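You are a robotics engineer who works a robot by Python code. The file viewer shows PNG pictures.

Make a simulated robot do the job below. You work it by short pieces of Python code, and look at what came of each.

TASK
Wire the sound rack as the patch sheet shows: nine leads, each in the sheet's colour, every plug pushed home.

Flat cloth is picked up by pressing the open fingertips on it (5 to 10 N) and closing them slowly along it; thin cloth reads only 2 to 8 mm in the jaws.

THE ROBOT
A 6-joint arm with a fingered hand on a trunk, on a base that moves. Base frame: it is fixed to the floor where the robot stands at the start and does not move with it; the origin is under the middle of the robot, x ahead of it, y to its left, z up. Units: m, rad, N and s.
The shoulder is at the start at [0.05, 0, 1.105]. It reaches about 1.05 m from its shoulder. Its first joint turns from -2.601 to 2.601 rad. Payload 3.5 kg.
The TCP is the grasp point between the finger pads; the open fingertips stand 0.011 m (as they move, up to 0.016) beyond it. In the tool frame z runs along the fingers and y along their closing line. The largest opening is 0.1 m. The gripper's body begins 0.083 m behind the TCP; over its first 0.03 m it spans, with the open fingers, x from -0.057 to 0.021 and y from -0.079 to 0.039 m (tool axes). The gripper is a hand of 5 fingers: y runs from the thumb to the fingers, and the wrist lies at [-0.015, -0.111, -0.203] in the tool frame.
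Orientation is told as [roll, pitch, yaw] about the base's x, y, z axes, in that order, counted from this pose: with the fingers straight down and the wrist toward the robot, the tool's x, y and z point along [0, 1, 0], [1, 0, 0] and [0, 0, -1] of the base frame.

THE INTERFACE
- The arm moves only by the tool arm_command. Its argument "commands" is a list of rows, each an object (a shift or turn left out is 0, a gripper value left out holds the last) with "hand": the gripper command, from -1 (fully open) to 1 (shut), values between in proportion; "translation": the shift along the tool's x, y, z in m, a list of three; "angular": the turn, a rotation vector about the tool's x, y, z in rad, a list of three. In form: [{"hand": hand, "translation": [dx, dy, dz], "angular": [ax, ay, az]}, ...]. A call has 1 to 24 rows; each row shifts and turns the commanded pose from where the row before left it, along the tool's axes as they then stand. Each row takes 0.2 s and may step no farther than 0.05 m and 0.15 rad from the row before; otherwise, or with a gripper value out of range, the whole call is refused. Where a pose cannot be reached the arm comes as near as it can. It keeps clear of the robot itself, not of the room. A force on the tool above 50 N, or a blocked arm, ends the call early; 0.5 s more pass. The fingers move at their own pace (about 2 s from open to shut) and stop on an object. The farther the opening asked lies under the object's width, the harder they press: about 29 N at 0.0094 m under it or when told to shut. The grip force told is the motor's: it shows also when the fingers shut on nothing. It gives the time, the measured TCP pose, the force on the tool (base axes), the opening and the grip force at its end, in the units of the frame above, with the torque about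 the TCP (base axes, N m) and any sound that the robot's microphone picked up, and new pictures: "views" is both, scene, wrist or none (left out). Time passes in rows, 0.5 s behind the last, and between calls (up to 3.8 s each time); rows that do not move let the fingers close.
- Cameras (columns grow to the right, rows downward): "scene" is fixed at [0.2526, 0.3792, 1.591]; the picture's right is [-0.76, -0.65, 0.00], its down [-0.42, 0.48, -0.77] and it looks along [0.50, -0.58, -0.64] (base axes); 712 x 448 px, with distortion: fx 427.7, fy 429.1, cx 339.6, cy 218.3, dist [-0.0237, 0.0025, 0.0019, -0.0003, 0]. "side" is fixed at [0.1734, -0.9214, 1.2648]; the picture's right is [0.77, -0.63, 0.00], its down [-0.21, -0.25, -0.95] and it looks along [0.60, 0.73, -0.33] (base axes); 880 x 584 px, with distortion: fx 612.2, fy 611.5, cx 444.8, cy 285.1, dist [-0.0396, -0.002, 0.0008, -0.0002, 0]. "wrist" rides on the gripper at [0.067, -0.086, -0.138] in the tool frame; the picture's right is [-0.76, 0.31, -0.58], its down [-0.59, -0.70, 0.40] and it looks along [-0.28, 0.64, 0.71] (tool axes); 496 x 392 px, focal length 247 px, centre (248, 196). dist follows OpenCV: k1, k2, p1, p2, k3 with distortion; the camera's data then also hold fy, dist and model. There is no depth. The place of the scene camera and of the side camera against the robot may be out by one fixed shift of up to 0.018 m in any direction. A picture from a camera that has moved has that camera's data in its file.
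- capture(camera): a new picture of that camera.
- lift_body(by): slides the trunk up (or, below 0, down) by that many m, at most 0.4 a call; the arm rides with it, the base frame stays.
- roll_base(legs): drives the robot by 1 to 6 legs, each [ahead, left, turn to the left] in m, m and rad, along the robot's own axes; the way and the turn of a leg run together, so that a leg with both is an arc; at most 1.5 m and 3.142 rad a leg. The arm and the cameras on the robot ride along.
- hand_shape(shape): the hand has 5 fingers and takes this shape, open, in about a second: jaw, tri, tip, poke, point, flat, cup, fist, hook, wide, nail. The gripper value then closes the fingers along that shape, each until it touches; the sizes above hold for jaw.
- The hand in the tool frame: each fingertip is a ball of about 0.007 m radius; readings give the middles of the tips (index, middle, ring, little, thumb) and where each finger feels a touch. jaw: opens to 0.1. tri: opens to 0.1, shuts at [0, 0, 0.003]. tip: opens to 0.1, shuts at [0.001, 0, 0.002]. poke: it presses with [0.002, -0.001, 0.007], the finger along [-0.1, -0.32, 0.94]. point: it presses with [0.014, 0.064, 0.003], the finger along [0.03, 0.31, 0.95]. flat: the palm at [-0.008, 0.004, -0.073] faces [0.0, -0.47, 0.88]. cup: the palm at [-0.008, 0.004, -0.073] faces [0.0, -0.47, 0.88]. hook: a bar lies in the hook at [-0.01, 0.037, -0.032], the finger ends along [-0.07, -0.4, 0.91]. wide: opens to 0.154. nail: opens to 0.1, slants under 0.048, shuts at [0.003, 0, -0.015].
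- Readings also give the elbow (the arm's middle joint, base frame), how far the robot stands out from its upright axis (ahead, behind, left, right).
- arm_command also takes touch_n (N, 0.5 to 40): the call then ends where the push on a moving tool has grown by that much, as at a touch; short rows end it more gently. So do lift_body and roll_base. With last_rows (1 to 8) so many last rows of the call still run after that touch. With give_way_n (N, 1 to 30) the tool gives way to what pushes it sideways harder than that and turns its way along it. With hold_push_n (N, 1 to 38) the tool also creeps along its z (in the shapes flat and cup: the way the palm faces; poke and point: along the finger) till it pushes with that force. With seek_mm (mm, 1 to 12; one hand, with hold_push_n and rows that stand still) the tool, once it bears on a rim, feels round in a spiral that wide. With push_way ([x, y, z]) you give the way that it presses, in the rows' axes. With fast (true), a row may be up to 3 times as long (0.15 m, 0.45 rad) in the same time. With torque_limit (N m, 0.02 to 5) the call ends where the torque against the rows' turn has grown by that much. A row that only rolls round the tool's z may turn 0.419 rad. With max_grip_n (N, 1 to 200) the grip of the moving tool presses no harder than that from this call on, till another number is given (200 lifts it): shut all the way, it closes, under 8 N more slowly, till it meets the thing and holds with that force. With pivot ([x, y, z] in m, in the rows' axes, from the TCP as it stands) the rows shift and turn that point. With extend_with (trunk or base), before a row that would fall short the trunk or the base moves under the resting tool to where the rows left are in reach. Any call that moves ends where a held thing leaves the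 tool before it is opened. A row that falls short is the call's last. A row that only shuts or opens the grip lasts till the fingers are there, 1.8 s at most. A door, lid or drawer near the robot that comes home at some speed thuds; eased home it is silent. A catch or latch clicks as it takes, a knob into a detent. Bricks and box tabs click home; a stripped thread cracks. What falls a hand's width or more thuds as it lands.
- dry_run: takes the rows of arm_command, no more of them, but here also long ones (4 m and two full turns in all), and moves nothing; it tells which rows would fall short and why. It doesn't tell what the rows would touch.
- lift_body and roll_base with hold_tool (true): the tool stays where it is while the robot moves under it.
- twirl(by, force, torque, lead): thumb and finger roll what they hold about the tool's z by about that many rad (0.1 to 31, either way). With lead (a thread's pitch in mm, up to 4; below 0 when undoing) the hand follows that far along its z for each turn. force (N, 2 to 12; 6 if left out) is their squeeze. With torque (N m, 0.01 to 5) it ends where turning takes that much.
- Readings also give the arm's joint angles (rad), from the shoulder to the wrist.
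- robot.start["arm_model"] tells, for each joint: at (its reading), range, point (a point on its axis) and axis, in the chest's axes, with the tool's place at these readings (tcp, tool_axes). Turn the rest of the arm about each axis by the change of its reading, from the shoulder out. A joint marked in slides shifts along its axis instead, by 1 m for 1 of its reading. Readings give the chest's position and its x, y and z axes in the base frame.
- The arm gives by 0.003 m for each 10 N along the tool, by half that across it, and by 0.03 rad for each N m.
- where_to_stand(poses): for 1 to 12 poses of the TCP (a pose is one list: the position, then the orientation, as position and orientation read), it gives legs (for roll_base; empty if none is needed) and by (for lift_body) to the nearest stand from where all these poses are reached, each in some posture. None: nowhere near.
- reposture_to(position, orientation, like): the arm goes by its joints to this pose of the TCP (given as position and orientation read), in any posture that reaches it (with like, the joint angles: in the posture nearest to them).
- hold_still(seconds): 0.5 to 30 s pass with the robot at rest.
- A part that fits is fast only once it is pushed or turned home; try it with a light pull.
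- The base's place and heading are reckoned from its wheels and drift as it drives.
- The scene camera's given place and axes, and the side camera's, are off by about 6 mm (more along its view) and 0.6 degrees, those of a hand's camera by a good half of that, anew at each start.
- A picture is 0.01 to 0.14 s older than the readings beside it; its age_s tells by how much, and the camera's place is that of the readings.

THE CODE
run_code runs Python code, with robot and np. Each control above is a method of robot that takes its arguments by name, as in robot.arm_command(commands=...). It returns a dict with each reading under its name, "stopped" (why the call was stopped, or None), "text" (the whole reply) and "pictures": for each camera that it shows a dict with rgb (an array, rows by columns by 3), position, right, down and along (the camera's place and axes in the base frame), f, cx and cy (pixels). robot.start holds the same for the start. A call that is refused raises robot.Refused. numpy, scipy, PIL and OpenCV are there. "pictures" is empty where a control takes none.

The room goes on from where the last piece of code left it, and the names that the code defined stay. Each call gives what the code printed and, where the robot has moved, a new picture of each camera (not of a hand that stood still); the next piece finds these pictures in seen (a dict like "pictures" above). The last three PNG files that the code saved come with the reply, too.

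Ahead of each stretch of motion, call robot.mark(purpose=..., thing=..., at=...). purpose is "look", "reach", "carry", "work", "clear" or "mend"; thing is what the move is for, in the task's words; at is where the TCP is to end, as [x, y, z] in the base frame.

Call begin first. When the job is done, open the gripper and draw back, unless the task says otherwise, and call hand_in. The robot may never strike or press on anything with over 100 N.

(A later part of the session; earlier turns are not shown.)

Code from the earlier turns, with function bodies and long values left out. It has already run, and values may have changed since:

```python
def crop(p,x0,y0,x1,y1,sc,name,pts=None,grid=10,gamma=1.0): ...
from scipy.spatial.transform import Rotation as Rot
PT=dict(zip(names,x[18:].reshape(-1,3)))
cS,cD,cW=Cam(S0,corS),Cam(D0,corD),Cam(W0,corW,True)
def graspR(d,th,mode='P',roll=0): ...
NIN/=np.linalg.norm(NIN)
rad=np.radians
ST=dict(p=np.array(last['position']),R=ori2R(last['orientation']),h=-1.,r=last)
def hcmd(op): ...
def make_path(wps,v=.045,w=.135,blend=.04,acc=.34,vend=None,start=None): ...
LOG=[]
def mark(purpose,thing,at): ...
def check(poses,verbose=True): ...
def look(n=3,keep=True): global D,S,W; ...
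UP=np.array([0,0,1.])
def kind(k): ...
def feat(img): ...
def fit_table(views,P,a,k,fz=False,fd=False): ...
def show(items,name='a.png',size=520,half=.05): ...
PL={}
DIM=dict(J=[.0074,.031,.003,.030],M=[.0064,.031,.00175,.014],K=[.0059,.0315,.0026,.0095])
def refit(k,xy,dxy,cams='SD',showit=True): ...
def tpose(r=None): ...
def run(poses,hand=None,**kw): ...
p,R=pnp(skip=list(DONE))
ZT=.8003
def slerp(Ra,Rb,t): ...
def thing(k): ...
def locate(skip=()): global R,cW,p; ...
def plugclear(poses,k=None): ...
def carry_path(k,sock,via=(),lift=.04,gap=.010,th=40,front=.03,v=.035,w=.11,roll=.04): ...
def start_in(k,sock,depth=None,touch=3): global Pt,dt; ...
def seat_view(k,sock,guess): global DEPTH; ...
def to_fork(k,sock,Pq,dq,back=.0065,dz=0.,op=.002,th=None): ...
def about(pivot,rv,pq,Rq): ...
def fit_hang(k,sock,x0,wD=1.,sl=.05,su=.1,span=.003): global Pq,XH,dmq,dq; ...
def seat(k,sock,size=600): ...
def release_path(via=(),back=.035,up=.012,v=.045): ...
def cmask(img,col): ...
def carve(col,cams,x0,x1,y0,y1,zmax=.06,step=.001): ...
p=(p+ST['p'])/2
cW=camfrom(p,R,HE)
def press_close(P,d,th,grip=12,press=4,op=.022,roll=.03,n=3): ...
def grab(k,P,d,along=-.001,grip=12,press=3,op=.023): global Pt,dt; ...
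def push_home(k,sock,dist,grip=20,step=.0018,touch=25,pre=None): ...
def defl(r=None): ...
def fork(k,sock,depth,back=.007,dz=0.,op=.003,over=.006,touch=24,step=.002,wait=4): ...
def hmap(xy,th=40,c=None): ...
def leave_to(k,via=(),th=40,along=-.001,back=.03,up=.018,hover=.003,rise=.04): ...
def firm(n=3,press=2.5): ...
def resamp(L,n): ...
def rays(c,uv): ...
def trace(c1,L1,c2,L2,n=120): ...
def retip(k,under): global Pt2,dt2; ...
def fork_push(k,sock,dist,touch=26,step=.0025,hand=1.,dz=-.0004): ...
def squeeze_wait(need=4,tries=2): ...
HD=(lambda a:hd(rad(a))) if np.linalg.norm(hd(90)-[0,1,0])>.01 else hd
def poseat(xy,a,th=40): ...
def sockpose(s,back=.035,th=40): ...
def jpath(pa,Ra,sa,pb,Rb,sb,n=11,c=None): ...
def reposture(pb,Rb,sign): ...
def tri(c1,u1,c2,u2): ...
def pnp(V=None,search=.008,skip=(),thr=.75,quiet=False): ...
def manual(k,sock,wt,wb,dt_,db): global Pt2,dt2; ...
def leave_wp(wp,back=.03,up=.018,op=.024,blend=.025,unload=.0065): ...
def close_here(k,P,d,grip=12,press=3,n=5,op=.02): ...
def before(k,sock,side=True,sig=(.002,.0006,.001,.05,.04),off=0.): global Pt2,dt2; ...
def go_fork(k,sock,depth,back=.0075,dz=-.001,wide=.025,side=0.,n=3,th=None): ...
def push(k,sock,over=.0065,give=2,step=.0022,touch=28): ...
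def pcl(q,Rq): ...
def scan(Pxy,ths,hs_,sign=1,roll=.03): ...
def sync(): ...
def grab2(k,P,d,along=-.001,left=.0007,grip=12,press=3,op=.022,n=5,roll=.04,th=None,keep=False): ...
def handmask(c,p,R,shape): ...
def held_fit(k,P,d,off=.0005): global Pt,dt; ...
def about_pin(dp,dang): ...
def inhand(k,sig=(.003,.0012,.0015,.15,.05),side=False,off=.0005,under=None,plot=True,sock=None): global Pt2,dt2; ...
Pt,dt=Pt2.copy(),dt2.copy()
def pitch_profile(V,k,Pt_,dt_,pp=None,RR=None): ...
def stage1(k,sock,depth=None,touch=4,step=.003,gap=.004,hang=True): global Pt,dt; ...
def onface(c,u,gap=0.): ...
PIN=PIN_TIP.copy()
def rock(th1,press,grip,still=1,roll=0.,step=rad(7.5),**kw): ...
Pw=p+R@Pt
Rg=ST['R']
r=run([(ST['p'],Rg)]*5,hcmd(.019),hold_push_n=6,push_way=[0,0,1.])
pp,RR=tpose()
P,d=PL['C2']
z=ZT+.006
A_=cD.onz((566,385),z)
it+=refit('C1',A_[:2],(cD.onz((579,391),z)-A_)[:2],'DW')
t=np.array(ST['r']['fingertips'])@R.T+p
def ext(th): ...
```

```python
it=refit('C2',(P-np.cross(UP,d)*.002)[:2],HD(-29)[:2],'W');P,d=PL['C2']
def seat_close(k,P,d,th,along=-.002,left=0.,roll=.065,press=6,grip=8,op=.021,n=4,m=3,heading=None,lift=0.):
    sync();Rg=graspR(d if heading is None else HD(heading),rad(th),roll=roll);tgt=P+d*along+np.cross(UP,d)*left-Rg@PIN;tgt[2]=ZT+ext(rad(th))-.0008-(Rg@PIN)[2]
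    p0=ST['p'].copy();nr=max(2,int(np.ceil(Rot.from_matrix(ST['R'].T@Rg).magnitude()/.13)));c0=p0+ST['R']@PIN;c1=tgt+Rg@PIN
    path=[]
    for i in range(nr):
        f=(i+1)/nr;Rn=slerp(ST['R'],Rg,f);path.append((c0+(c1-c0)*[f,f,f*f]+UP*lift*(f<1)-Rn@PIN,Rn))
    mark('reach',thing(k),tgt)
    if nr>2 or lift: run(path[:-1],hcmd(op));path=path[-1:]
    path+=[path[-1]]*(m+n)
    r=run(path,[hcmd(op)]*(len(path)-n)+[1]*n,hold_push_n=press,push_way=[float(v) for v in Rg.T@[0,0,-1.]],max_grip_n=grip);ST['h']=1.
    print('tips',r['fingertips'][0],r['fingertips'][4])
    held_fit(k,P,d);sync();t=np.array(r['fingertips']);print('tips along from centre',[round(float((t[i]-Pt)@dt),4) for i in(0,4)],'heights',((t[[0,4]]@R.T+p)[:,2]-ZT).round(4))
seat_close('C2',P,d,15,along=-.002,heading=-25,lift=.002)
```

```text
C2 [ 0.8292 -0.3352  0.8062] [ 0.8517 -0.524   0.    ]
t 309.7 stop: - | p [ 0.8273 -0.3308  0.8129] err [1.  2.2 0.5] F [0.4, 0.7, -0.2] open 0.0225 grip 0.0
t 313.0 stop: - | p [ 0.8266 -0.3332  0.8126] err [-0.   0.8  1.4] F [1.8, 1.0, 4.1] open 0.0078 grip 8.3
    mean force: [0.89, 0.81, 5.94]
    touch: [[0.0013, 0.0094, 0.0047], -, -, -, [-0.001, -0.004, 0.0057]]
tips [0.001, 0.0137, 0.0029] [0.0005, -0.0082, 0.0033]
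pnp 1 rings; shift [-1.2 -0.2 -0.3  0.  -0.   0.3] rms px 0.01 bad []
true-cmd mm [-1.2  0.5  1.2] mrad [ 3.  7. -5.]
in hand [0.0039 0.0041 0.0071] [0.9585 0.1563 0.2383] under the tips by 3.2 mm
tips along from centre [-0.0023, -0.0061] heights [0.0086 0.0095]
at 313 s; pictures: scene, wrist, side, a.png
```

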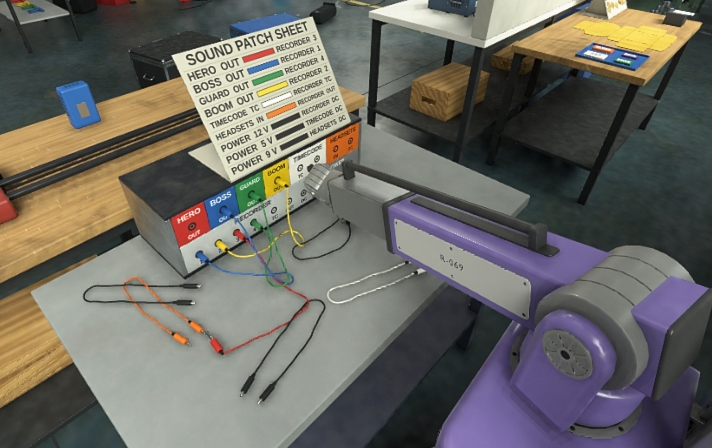

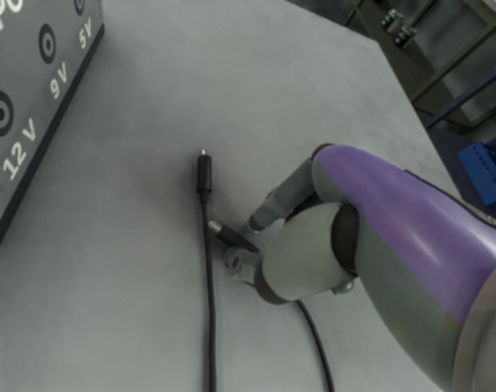

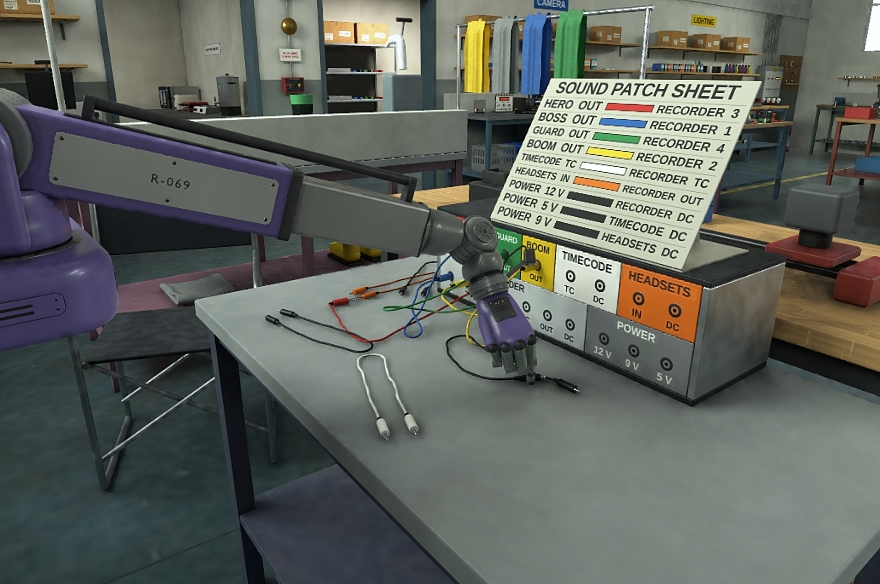

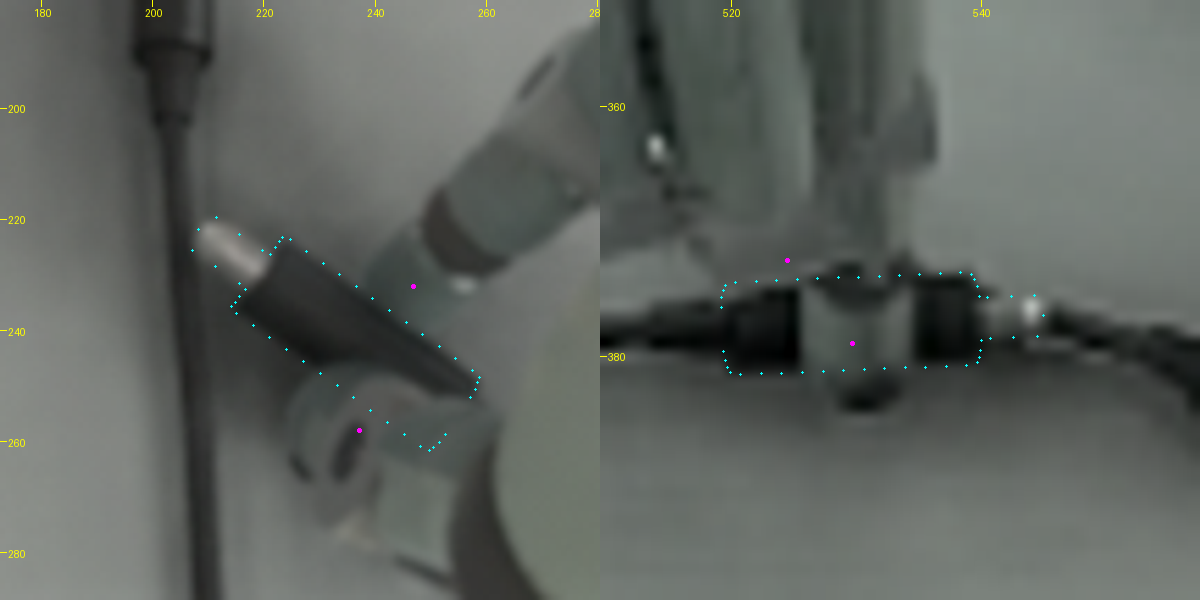

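```python
cp=np.array([cW.onz(u,ZT+.002) for u in((203.5,205),(206,235),(208.5,265),(210.5,300),(212,345),(212.5,385))]);print(cp)
print([cD.onz(u,ZT+.002) for u in((546,377),(551,378.5))])
row=W['f32'][275:285,198:222].mean((0,2));print(row.round(0))
print(np.linalg.norm(cp[2]-cW.t)/cW.fx*1e3,'mm/px',(cp[2]-cW.t)@cW.R[:,2]/cW.fx*1e3)
```

```text
[[ 0.8525 -0.3688  0.8023]
 [ 0.8503 -0.3447  0.8023]
 [ 0.8484 -0.3233  0.8023]
 [ 0.847  -0.3011  0.8023]
 [ 0.846  -0.2764  0.8023]
 [ 0.8458 -0.2574  0.8023]]
[array([ 0.8562, -0.3501,  0.8023]), array([ 0.8585, -0.3588,  0.8023])]
[110. 106. 101.  94.  86.  79.  75.  72.  62.  40.  25.  28.  33.  39.  61.  85.  94.  93.  93.  94.  98. 100. 101. 101.]
0.7151353598259038 mm/px 0.680486460971781
at 313 s; pictures: none, as the robot has not moved
```

```python
from PIL import Image
ims={}
for c in ['scene','side','wrist']:
    r_=robot.capture(camera=c); im=r_['pictures'][c]['rgb']; ims[c]=im
    Image.fromarray(im).resize((im.shape[1]*2,im.shape[0]*2),Image.LANCZOS).save(f'/tmp/v_{c}.png')
print(r_['text'][:1500])
```

```text
taken
at 313 s; pictures: v_scene.png, v_side.png, v_wrist.png
```

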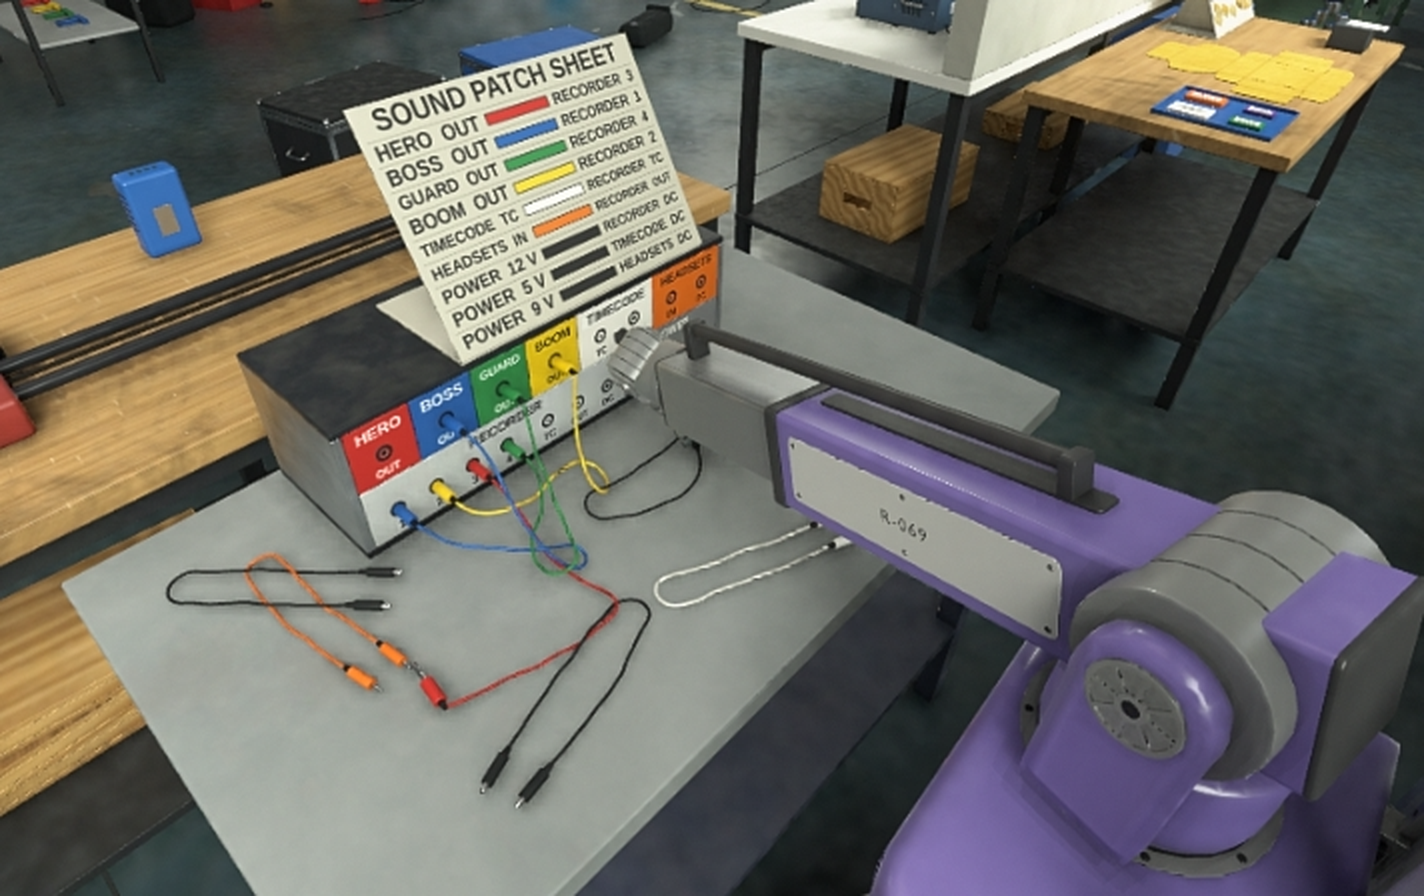

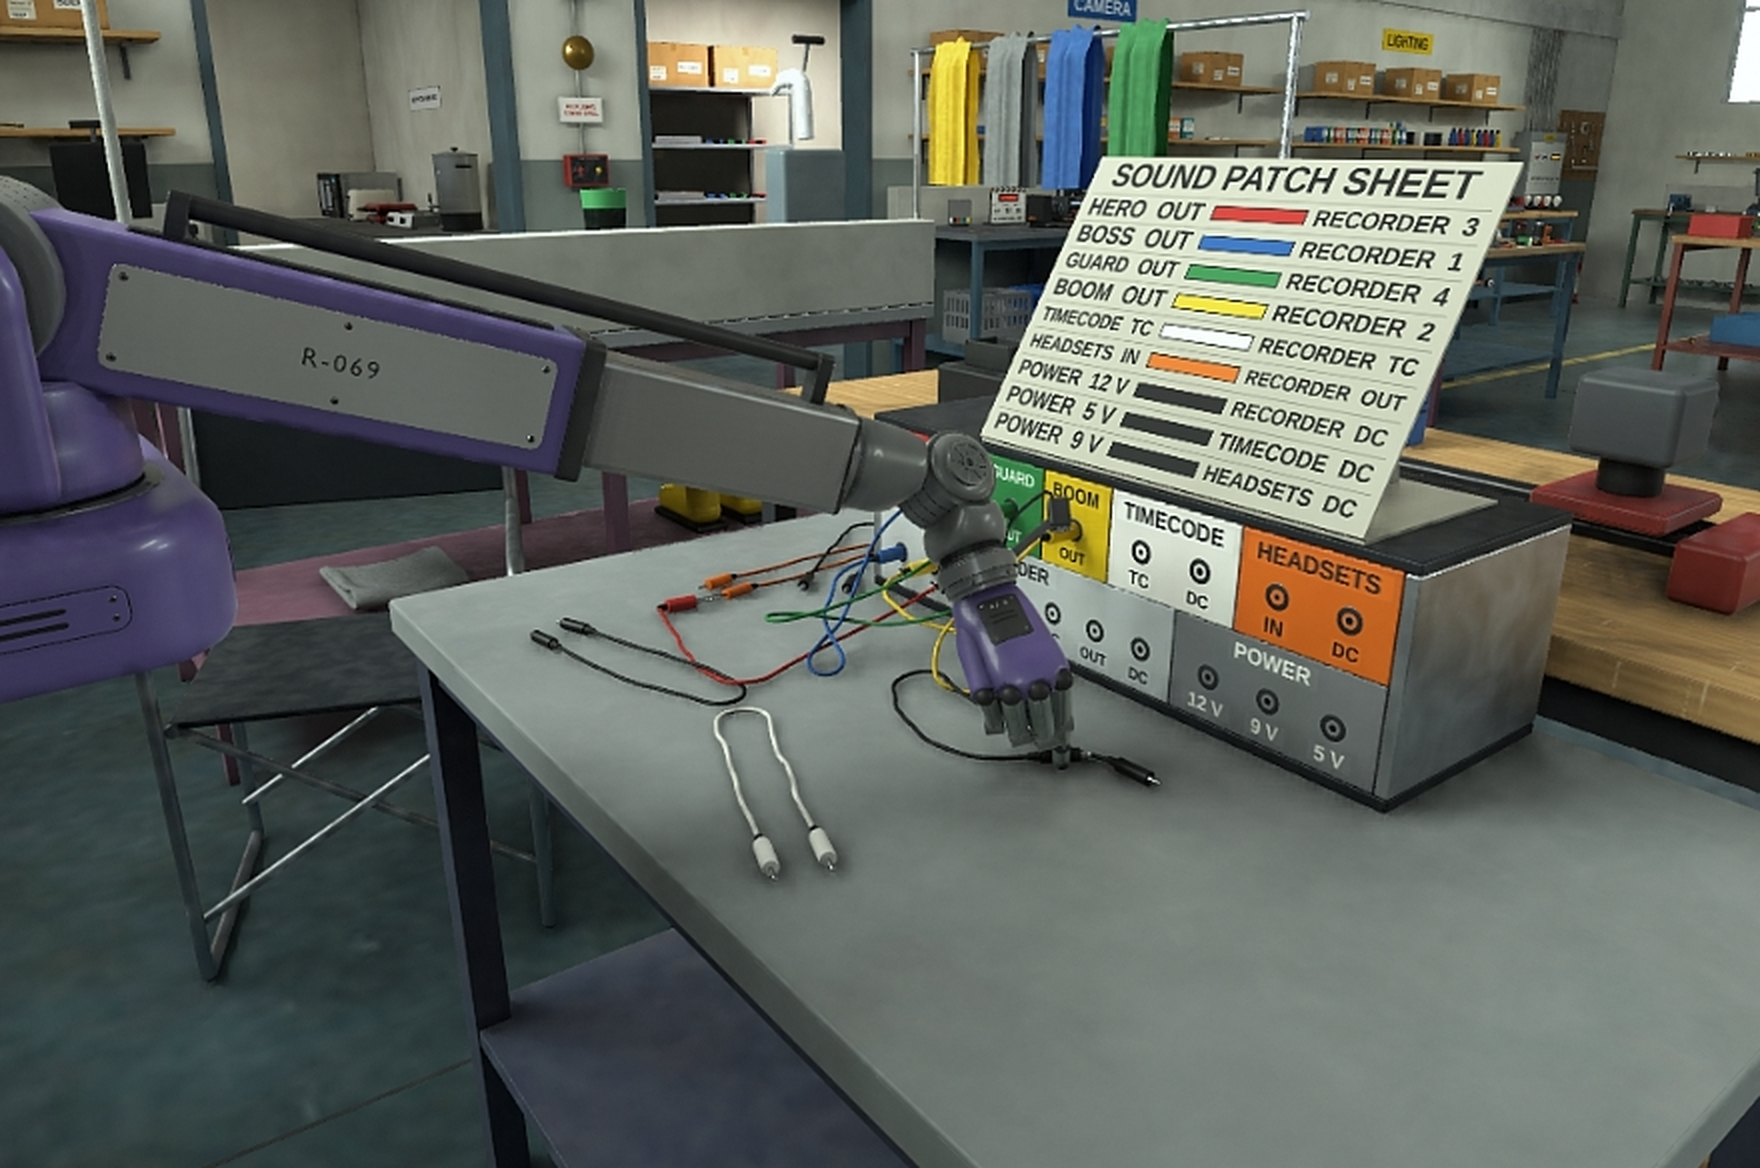

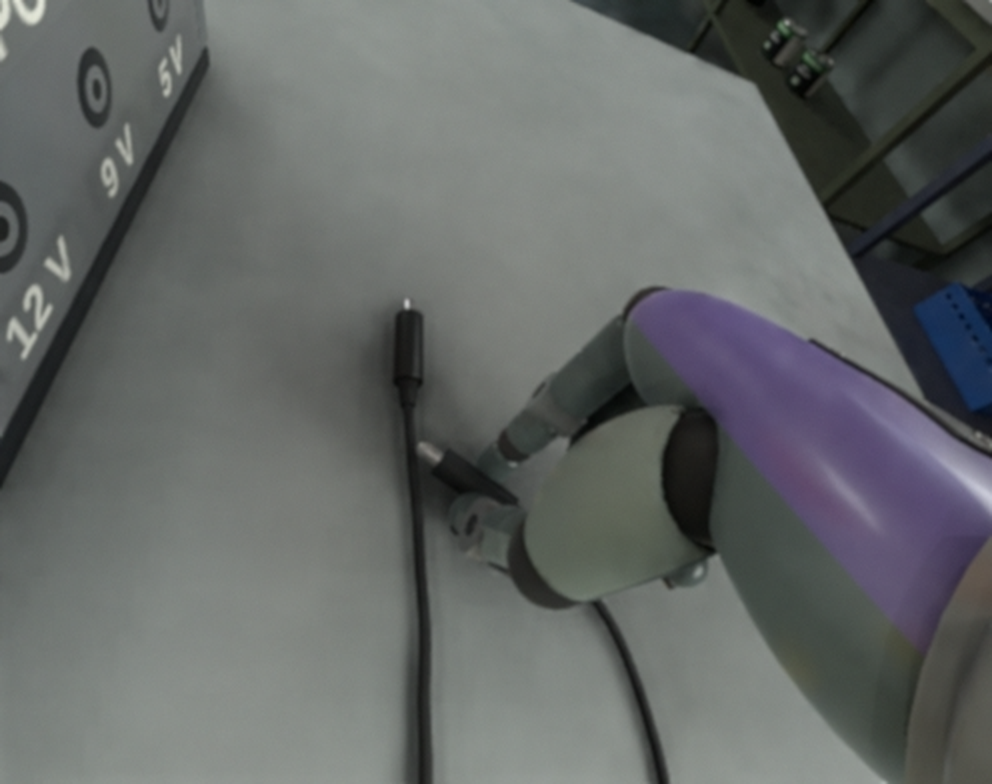

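```python
r=ST['r'];t=np.array(r['fingertips']);print(t[[0,4]],r['opening'] if 'opening' in r else None,[k for k in r.keys()])
tw=t[[0,4]]@R.T+p;print(tw,np.degrees(np.arctan2(*(tw[1]-tw[0])[[1,0]])))
print('plug',p+R@Pt,R@dt,np.degrees(np.arctan2((R@dt)[1],(R@dt)[0])))
print(ST['p'],p)
print(scan((PT['RDC']-NIN*.022)[:2],[25,30,35],[-2.5],1,.05) if False else '')
```

```text
[[ 0.001   0.0137  0.0029]
 [ 0.0005 -0.0082  0.0033]] 0.0078 ['stopped', 'text', 'time', 'position', 'orientation', 'contact_force', 'mean force', 'wrist_torque', 'opening', 'finger_force', 'shape', 'fingertips', 'touch', 'joint angles', 'elbow', "joints allow a turn about the tool's z of", 'trunk travel left (down, up)', 'robot x, y, heading', 'stands out', 'chest position', 'chest axes', 'pictures']
[[ 0.8211 -0.3464  0.8089]
 [ 0.8302 -0.3264  0.8098]] 65.6640933893066
plug [ 0.8288 -0.3392  0.8062] [ 0.8256 -0.5643  0.    ] -34.35029432124474
[ 0.8251 -0.3338  0.8101] [ 0.8254 -0.3334  0.8123]

at 313 s; pictures: none, as the robot has not moved
```

```python
def tipmid():
    t=np.array(ST['r']['fingertips']);return (t[0]+t[4])/2
def cord_seat(k,xy,heading,th=26,lift=.008,op=.011,grip=14,roll=.065,via=(),raise_=.003,dry=False,n=4):
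    pv=tipmid();R0_=ST['R'];d0=np.cross(R0_[:,1],UP);d0*=np.sign(d0@(R0_[:,0]+R0_[:,2]));d0/=np.linalg.norm(d0);th0=np.arctan2(R0_[:,2]@d0,-R0_[2,2])
    Ra=graspR(HD(heading),th0,roll=roll);Rb=graspR(HD(heading),rad(th),roll=roll)
    ca=np.r_[xy,ZT+ext(th0)];cb=np.r_[xy,ZT+ext(rad(th))];p0=p.copy()
    wps=[(p0+UP*lift,R0_)]+list(via)+[(ca+UP*lift-Ra@pv,Ra),(ca+UP*raise_-Ra@pv,Ra)]
    path=make_path(wps,v=.012,w=.13,blend=.004,acc=.4)
    Rm=slerp(Ra,Rb,.5)
    p2=[((ca+cb)/2+UP*raise_*.6-Rm@pv,Rm),(cb+UP*.0003-Rb@pv,Rb)];p2+=[p2[-1]]*(2+n)
    check(path+p2);plugclear(path+p2,k)
    if dry: return
    mark('carry',thing(k),p2[-1][0])
    r=run(path,1.)
    if r['stopped']: return r
    r=run(p2,[hcmd(op)]*4+[1.]*n,hold_push_n=3.5,push_way=[float(v) for v in Rb.T@[0,0,-1.]],max_grip_n=grip);ST['h']=1.
    print('tips',r['fingertips'][0],r['fingertips'][4]);robot.capture(camera='wrist');locate();sync();return r
cord_seat('C2',[.8578,-.338],3,dry=True)
print(thing('C2'),kind('C2'))
```

```text
15 rows; margin 0.307 (joint 4, row 5) max step [0.01 0.03 0.   0.01 0.03 0.11 0.12] end [ 0.34  1.23  0.    0.14  2.52  0.71 -1.42] | table 0.021 (8, 4) rack 0.055 (1, 16)
gap to seated plugs 0.042, pin to rack 0.075
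black lead, first plug K
at 313 s; pictures: none, as the robot has not moved
```

```python
r=cord_seat('C2',[.8578,-.338],3)
t=np.array(r['fingertips']);tw=t[[0,4]]@R.T+p;print(tw)
c=tw.mean(0)
show([(cW,W['rgb'],c+HD(3)*.004-UP*.0005,HD(3)*.99-UP*.14,DIM['K'],tw),(cD,D['rgb'],c+HD(3)*.004-UP*.0005,HD(3)*.99-UP*.14,DIM['K'],tw)],size=750,half=.04)
```

```text
15 rows; margin 0.307 (joint 4, row 5) max step [0.01 0.03 0.   0.01 0.03 0.11 0.12] end [ 0.34  1.23  0.    0.14  2.52  0.71 -1.42] | table 0.021 (8, 4) rack 0.055 (1, 16)
gap to seated plugs 0.042, pin to rack 0.075
t 314.9 stop: - | p [ 0.8583 -0.3355  0.8131] err [ 2.2  0.  -1.5] F [-0.1, -0.3, 0.2] open 0.0057 grip 3.5
    touch: [[0.0014, 0.0092, 0.0057], -, -, -, [-0.0002, -0.003, 0.0051]]
t 317.6 stop: - | p [ 0.8587 -0.3358  0.8113] err [ 3.1 -0.3 -0.7] F [0.3, -0.2, 4.0] open 0.006 grip 13.8
    mean force: [0.2, 0.08, 2.59]
    touch: [[0.0011, 0.0081, 0.004], -, -, -, [-0.0001, -0.0042, 0.0049]]
tips [0.0006, 0.012, 0.0031] [0.001, -0.0076, 0.0032]
pnp 4 rings; shift [-1.3 -0.6  0.3  0.1  0.3  0.9] rms px 0.02 bad []
true-cmd mm [ 1.8 -0.8 -0.4] mrad [ 2. -2.  7.]
[[ 0.86   -0.348   0.8083]
 [ 0.8593 -0.3285  0.8097]]
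at 318 s; pictures: scene, wrist, side, a.png
```

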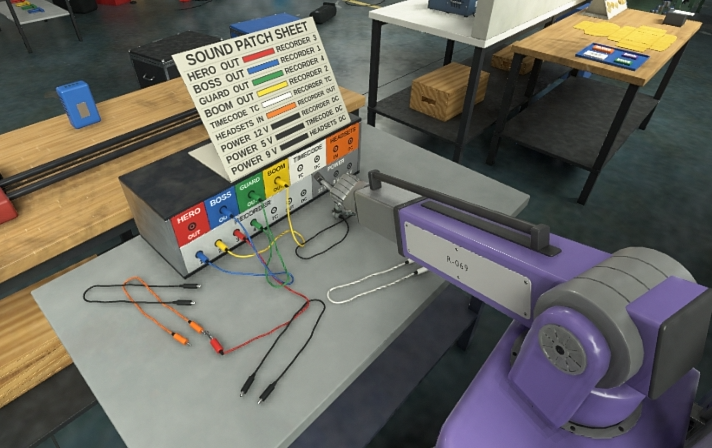

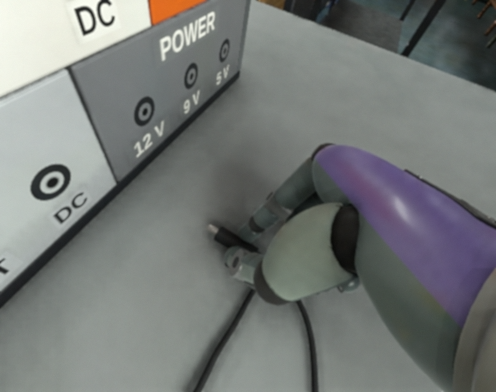

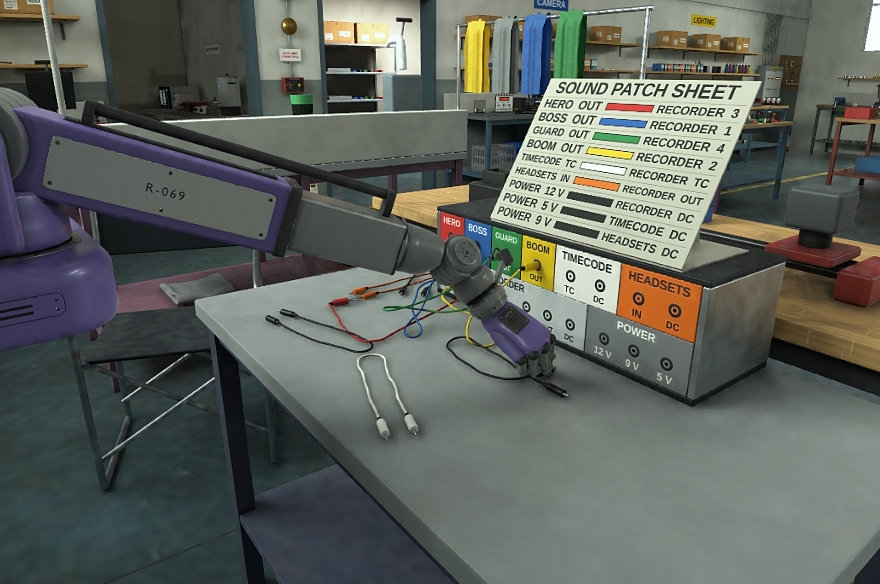

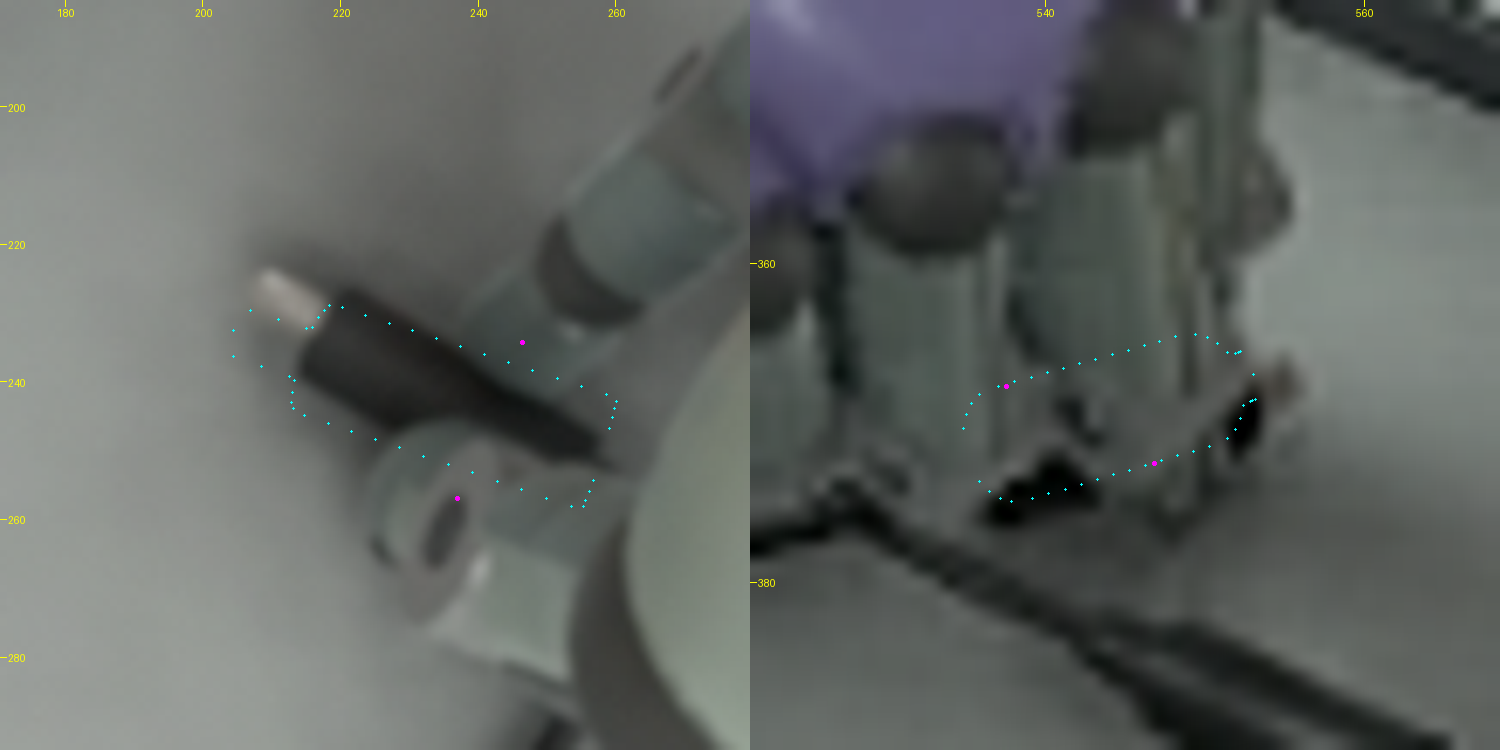

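```python
for i,r in enumerate(LOG):
    tc=r['touch'];t=r['fingertips']
    if isinstance(tc[0],list) and isinstance(tc[4],list):
        F=np.linalg.norm(r['contact_force'])
        print(i,'t%.0f'%r['time'],r['shape'],'F%.1f'%F,'g%.1f'%r['finger_force'],'sep %.1f'%((t[0][1]-t[4][1])*1e3),'csep %.1f'%((tc[0][1]-tc[4][1])*1e3),'idx',((np.array(tc[0])-t[0])*1e3).round(1),'thb',((np.array(tc[4])-t[4])*1e3).round(1),'z%.3f'%r['position'][2])
```

```text
Traceback (most recent call last):
  File "code157", line 2, in <module>
    tc=r['touch'];t=r['fingertips']
       ~^^^^^^^^^
KeyError: 'touch'
at 318 s; pictures: none, as the robot has not moved
```

```python
print(LOG[-1]['touch'])
for i,r in enumerate(LOG):
    tc=r.get('touch');t=r['fingertips']
    if isinstance(tc,str):
        try: tc=eval(tc.replace(' -,',' None,').replace(' -]',' None]').replace('[-,','[None,'))
        except Exception as e: continue
    if tc and isinstance(tc[0],list) and isinstance(tc[4],list):
        F=np.linalg.norm(r['contact_force'])
        print(i,'t%.0f'%r['time'],r['shape'],'F%.1f'%F,'g%.1f'%r['finger_force'],'sep %.1f'%((t[0][1]-t[4][1])*1e3),'csep %.1f'%((tc[0][1]-tc[4][1])*1e3),'idx',((np.array(tc[0])-t[0])*1e3).round(1),'thb',((np.array(tc[4])-t[4])*1e3).round(1),'z%.3f'%r['position'][2])
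```

```text
[[0.0011, 0.0081, 0.004], None, None, None, [-0.0001, -0.0042, 0.0049]]
3 t11 tip F3.8 g28.7 sep 19.3 csep 13.4 idx [-2.  -2.1  1.1] thb [-1.   3.8  1.4] z0.814
7 t19 tip F2.9 g5.4 sep 25.3 csep 17.1 idx [-1.6 -3.6  2. ] thb [-2.1  4.6  2.3] z0.809
8 t20 tip F0.8 g2.3 sep 25.2 csep 14.0 idx [-1.7 -4.8  0.8] thb [0.3 6.4 0.8] z0.839
9 t22 tip F0.9 g3.7 sep 25.3 csep 14.5 idx [-1.7 -4.5  0. ] thb [-0.3  6.3  1. ] z0.855
10 t26 tip F2.3 g5.3 sep 24.0 csep 14.2 idx [-1.  -4.3  0.9] thb [-2.9  5.5  2.5] z0.858
11 t29 tip F2.2 g18.3 sep 22.7 csep 14.2 idx [ 0.6 -4.1  0.4] thb [ 0.9  4.4 -0.9] z0.852
12 t31 tip F5.7 g18.4 sep 22.8 csep 14.8 idx [ 0.6 -3.4  0.1] thb [ 0.3  4.6 -0.7] z0.850
13 t34 tip F3.1 g18.0 sep 22.5 csep 13.7 idx [ 0.8 -2.7 -1.5] thb [ 1.5  6.1 -1. ] z0.851
15 t42 tip F13.9 g0.9 sep 21.8 csep 14.4 idx [-1.9 -4.9  2.5] thb [2.7 2.5 2.7] z0.859
20 t52 tip F4.8 g0.0 sep 29.8 csep 34.5 idx [-6.1  4.6  4.3] thb [-5.4 -0.1  7.2] z0.812
21 t58 tip F0.9 g3.4 sep 26.6 csep 15.7 idx [-1.4 -4.2  0.2] thb [0.5 6.7 3. ] z0.855
25 t74 tip F0.2 g14.5 sep 23.8 csep 14.1 idx [-1.1 -4.4 -2.6] thb [-0.6  5.3 -1.5] z0.846
26 t76 tip F3.2 g13.9 sep 22.6 csep 14.6 idx [ 0.3 -3.1 -1.8] thb [ 0.8  4.9 -1.1] z0.854
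27 t80 tip F24.3 g21.5 sep 19.0 csep 12.9 idx [-0.8 -2.  -2.1] thb [ 1.7  4.1 -2.4] z0.853
29 t85 tip F2.5 g20.0 sep 23.7 csep 15.2 idx [-1.8 -3.4 -1. ] thb [-1.1  5.1 -0.4] z0.854
30 t88 tip F11.0 g19.9 sep 22.3 csep 14.3 idx [-1.  -3.6 -0.6] thb [0.6 4.4 0.5] z0.855
31 t90 tip F15.9 g19.7 sep 23.3 csep 15.5 idx [-0.2 -2.7  1.2] thb [-0.3  5.1  0.7] z0.856
39 t118 tip F3.4 g4.6 sep 10.1 csep 1.7 idx [-0.7 -5.   0.7] thb [-3.3  3.4  2.6] z0.815
42 t124 tip F12.0 g5.1 sep 9.4 csep 3.1 idx [-3.  -2.4  1.5] thb [-1.9  3.9  2. ] z0.812
43 t125 tip F9.6 g10.4 sep 7.1 csep 4.0 idx [-3.1  0.7  5.1] thb [-0.9  3.8  1.3] z0.812
46 t134 tip F3.3 g11.9 sep 23.5 csep 15.9 idx [-0.3 -4.5  0.7] thb [-0.8  3.1  3. ] z0.811
47 t137 tip F1.4 g6.0 sep 24.7 csep 13.7 idx [-1. -5.  0.] thb [-1.2  6.   0.2] z0.943
48 t139 tip F3.6 g9.0 sep 24.9 csep 16.0 idx [-2.2 -4.8  1.2] thb [-2.3  4.1  1.3] z0.945
49 t143 tip F12.6 g14.1 sep 10.7 csep 10.2 idx [-5.4  0.4  5.2] thb [-3.8  0.9  6.5] z0.953
52 t148 tip F9.2 g4.8 sep 22.6 csep 13.3 idx [ 0.9 -4.3  0.5] thb [3.  5.  3.1] z0.944
54 t154 tip F4.3 g0.0 sep 29.8 csep 33.9 idx [-6.   4.5  5.9] thb [-5.7  0.4  7.9] z0.812
55 t155 tip F3.0 g12.3 sep 23.4 csep 16.0 idx [-1.4 -2.7  0.8] thb [-1.2  4.7  1.1] z0.813
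56 t159 tip F1.2 g5.3 sep 23.2 csep 14.0 idx [-1.5 -4.8  1.1] thb [-1.6  4.4  0.8] z0.853
57 t161 tip F1.0 g5.2 sep 23.7 csep 14.6 idx [ 1.1 -2.1  1. ] thb [-1.3  7.   1.8] z0.860
58 t163 tip F0.6 g5.6 sep 24.5 csep 14.1 idx [-2.1 -4.8  1.7] thb [-0.4  5.6  2. ] z0.873
59 t165 tip F1.1 g5.4 sep 23.9 csep 13.1 idx [-1.3 -5.2  0.5] thb [-0.5  5.6  2.1] z0.857
60 t167 tip F3.0 g9.9 sep 21.7 csep 13.7 idx [-2.6 -3.2  1.9] thb [-1.   4.8  2.5] z0.858
61 t171 tip F1.0 g5.5 sep 18.2 csep 8.4 idx [ 0.9 -4.9 -0.2] thb [1.8 4.9 2.6] z0.852
62 t174 tip F13.8 g5.1 sep 17.8 csep 11.1 idx [ 1.8 -3.   1.4] thb [2.6 3.7 1.3] z0.856
64 t181 tip F2.5 g12.4 sep 23.1 csep 15.1 idx [-0.5 -2.6  0.4] thb [-1.2  5.4  1.2] z0.812
65 t185 tip F0.4 g11.3 sep 22.3 csep 12.7 idx [-0.6 -4.6  1.8] thb [-1.4  5.   1.7] z0.943
66 t188 tip F1.6 g12.1 sep 22.1 csep 12.3 idx [-0.7 -4.5  1.1] thb [-0.9  5.3  0.7] z0.945
68 t195 tip F15.9 g11.9 sep 21.1 csep 14.4 idx [-1.3 -4.5  1.8] thb [4.6 2.2 0.8] z0.942
70 t200 tip F1.1 g12.7 sep 15.6 csep 7.6 idx [ 1.2 -3.7 -0.3] thb [0.5 4.3 0.3] z0.940
71 t202 tip F15.1 g12.1 sep 15.5 csep 8.1 idx [ 1.1 -2.5 -0.2] thb [ 2.1  4.9 -0.7] z0.942
76 t216 tip F4.2 g11.6 sep 23.8 csep 15.6 idx [ 0.3 -4.2  1. ] thb [-1.4  4.   2. ] z0.811
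77 t221 tip F0.6 g11.5 sep 23.0 csep 13.7 idx [-0.6 -4.9  1.1] thb [-0.9  4.4  2.6] z0.944
78 t223 tip F1.4 g12.3 sep 24.4 csep 13.8 idx [-0.9 -5.2  1.4] thb [-0.6  5.4  1.2] z0.944
79 t227 tip F1.5 g5.3 sep 17.4 csep 7.3 idx [-0.8 -5.1  1.9] thb [0.2 5.  0.9] z0.941
80 t230 tip F20.3 g12.0 sep 14.0 csep 6.4 idx [ 1.  -1.6  1.4] thb [0.7 6.  1.3] z0.945
81 t231 tip F6.1 g11.5 sep 15.3 csep 7.5 idx [-0.4 -3.8  0.8] thb [ 1.4  4.  -0.2] z0.941
82 t233 tip F11.8 g12.9 sep 15.6 csep 6.8 idx [-2.  -3.3  1.9] thb [0.8 5.5 0.5] z0.943
85 t242 tip F2.6 g11.9 sep 23.7 csep 15.3 idx [ 0.1 -4.   0.5] thb [-1.8  4.4  0.8] z0.813
86 t248 tip F0.5 g5.0 sep 23.7 csep 14.9 idx [-0.1 -3.4  0.6] thb [0.4 5.4 0.4] z0.854
87 t250 tip F4.1 g8.3 sep 23.7 csep 13.6 idx [ 0.5 -4.9  2.4] thb [-1.4  5.2  1.3] z0.861
88 t255 tip F1.9 g5.0 sep 23.5 csep 14.7 idx [ 4.3 -4.5  2.3] thb [5.1 4.3 2.7] z0.852
89 t256 tip F1.3 g5.1 sep 17.4 csep 7.5 idx [ 1.6 -3.9 -0.2] thb [1.2 6.  0.2] z0.853
90 t259 tip F13.9 g11.9 sep 15.3 csep 8.8 idx [ 2.8 -1.4  0.9] thb [0.8 5.1 1.1] z0.855
92 t268 tip F3.7 g12.0 sep 20.6 csep 12.2 idx [ 0.7 -3.8  1.7] thb [-2.6  4.6  0.9] z0.811
97 t282 nail F3.1 g7.7 sep 22.0 csep 12.6 idx [-0.5 -4.6  2.4] thb [-2.1  4.8  0.3] z0.795
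98 t284 nail F0.9 g3.6 sep 22.9 csep 11.2 idx [ 0.3 -5.3  2.1] thb [-2.   6.4  3.2] z0.803
99 t287 nail F1.0 g3.4 sep 22.5 csep 11.5 idx [-0.6 -5.   1.5] thb [-1.4  6.   3.3] z0.842
100 t289 nail F0.6 g7.3 sep 20.2 csep 11.9 idx [-4.4 -3.   7.2] thb [-5.2  5.3  8.3] z0.843
105 t302 tip F3.2 g7.8 sep 21.0 csep 11.2 idx [ 0.  -5.   1.1] thb [-2.9  4.8  2.1] z0.812
106 t305 tip F2.1 g3.5 sep 23.3 csep 11.6 idx [-1.8 -5.8  1.7] thb [-1.6  5.9  1. ] z0.812
107 t306 tip F7.4 g8.8 sep 20.5 csep 11.3 idx [ 0.3 -4.2  0.8] thb [1.2 5.  1.5] z0.813
110 t313 tip F4.6 g8.3 sep 21.9 csep 13.4 idx [ 0.3 -4.3  1.8] thb [-1.5  4.2  2.4] z0.813
111 t315 tip F0.4 g3.5 sep 22.5 csep 12.2 idx [ 0.4 -4.5  2.8] thb [-1.4  5.8  1.1] z0.813
112 t318 tip F4.0 g13.8 sep 19.6 csep 12.3 idx [ 0.5 -3.9  0.9] thb [-1.1  3.4  1.7] z0.811
at 318 s; pictures: none, as the robot has not moved
```

```python
mark('reach',thing('C2'),ST['p'])
r=rock(30,16,5,still=3,roll=.03)
robot.capture(camera='wrist');locate()
t=np.array(r['fingertips']);tw=t[[0,4]]@R.T+p;print(tw,(tw[:,2]-ZT)*1e3)
c=tw.mean(0)
P,d,dm=fit_table([(cW,feat(W['f32']),1,handmask(cW,p,R,W['rgb'].shape))],c+HD(-8)*.004,rad(-8),'C2')
Pt,dt=R.T@(P-p),R.T@d;print(P,d,Pt,dt)
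show([(cW,W['rgb'],P,d,dm,tw),(cD,D['rgb'],P,d,dm,tw)],size=750,half=.04)
```

```text
4 rows; margin 0.434 (joint 4, row 0) max step [0.01 0.03 0.   0.01 0.1  0.07 0.13] end [ 0.33  1.2   0.    0.13  2.43  0.64 -1.31] | table 0.016 (0, 4) rack 0.094 (0, 0)
t 318.9 stop: - | p [ 0.8551 -0.3356  0.8103] err [-2.4  0.5  0.9] F [-1.7, 0.3, 13.4] open 0.0071 grip 4.8
    mean force: [-1.33, 0.28, 13.1]
    touch: [[0.001, 0.0097, 0.0037], -, -, -, [-0.0027, -0.0066, 0.0084]]
tips [0.0012, 0.0128, 0.0034] [0.002, -0.0078, 0.0034]
pnp 4 rings; shift [ 0.7 -0.2  1.   0.   0.2  0.1] rms px 0.01 bad []
true-cmd mm [-1.8  0.3  1.9] mrad [ 5. -6.  4.]
[[ 0.8593 -0.3484  0.8085]
 [ 0.8588 -0.3278  0.8096]] [8.2059 9.3324]
[ 0.8631 -0.339   0.8062] [ 0.9921 -0.1251  0.    ] [0.0036 0.0038 0.0079] [0.8516 0.1813 0.4918]
at 319 s; pictures: scene, wrist, side, a.png
```

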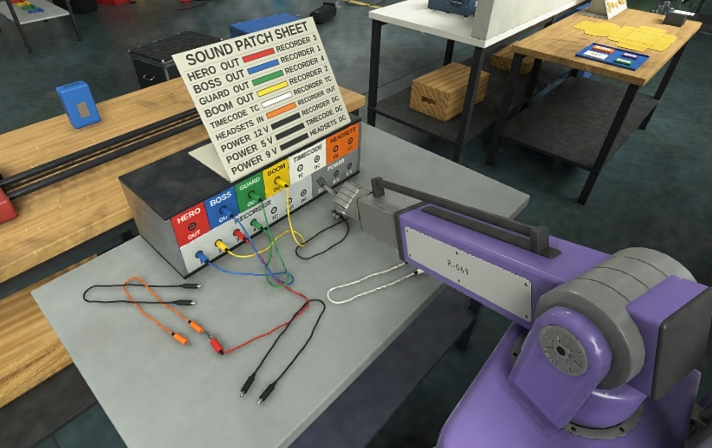

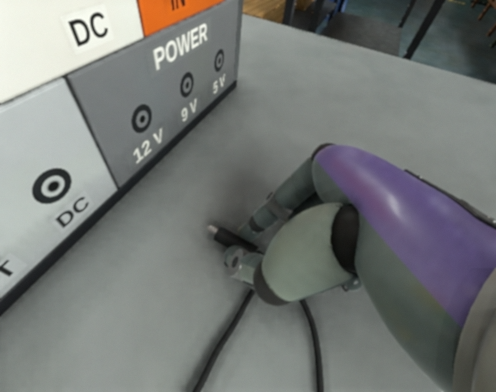

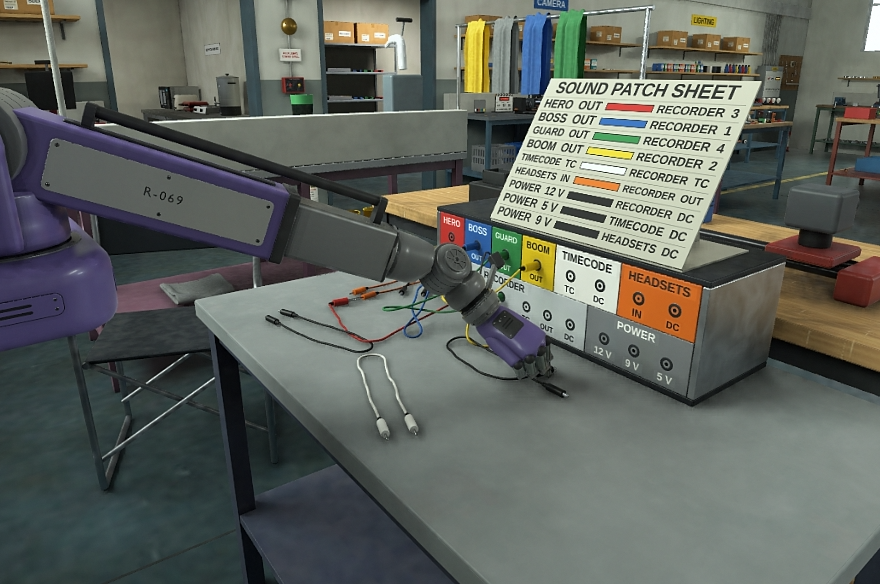

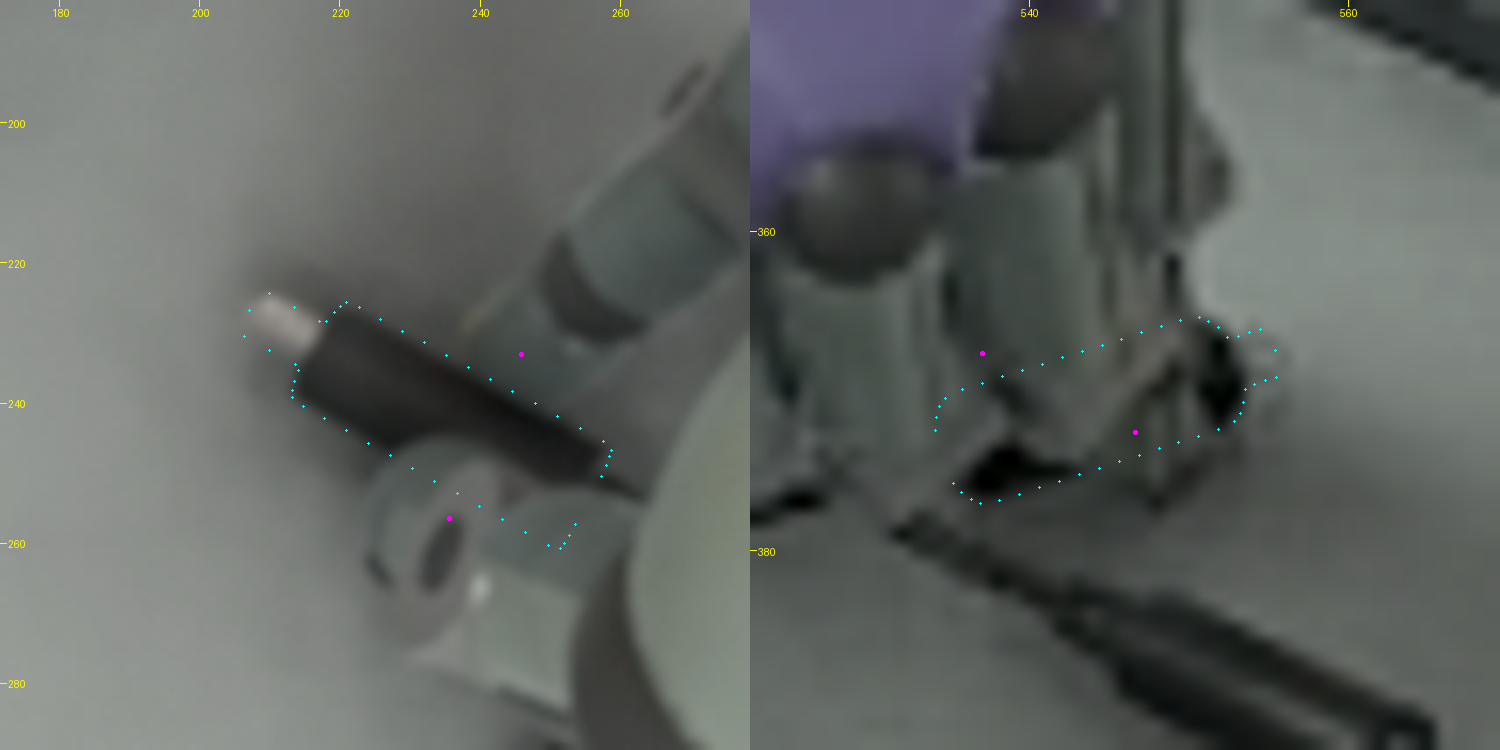

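```python
sync()
path=carry_path('C2','RDC',lift=.02,gap=.007,th=30,front=.02,v=.028,roll=.03)
mark('carry',thing('C2'),path[-1][0])
r=run(path,1.,max_grip_n=7);print('tips',r['fingertips'][0],r['fingertips'][4])
robot.capture(camera='wrist')
before('C2','RDC',sig=(.002,.0008,.0012,.08,.06))
```

```text
8 rows; margin 0.349 (joint 4, row 5) max step [0.02 0.02 0.   0.01 0.02 0.01 0.03] end [ 0.26  1.29  0.    0.16  2.51  0.69 -1.42] | table 0.017 (0, 4) rack 0.027 (7, 0)
gap to seated plugs 0.045, pin to rack 0.007
t 321.1 stop: - | p [ 0.9232 -0.2999  0.8573] err [-1.3  1.3  0.2] F [-0.1, 0.7, 0.2] open 0.0064 grip 3.0
    touch: [[0.0003, 0.0075, 0.0042], -, -, -, [-0.0012, -0.0038, 0.0039]]
tips [0.0012, 0.0128, 0.0034] [-0.0004, -0.0092, 0.0032]
pnp 9 rings; shift [ 0.1 -0.6  0.6 -0.8 -0.2  0.2] rms px 0.09 bad []
true-cmd mm [-1.2  0.7  0.8] mrad [-3. -5.  4.]
held: along/side/up mm [-0.   1.8 -3. ] yaw/pitch [ 0.007 -0.085]
tip: gap 8.3 left 0.8 up -4.1 mm; axis left -0.000 up -0.080
plug [0.0021 0.0036 0.0104] [0.805  0.1876 0.5628] under the tips by 4.7 mm
at 321 s; pictures: scene, wrist, side, a.png
```

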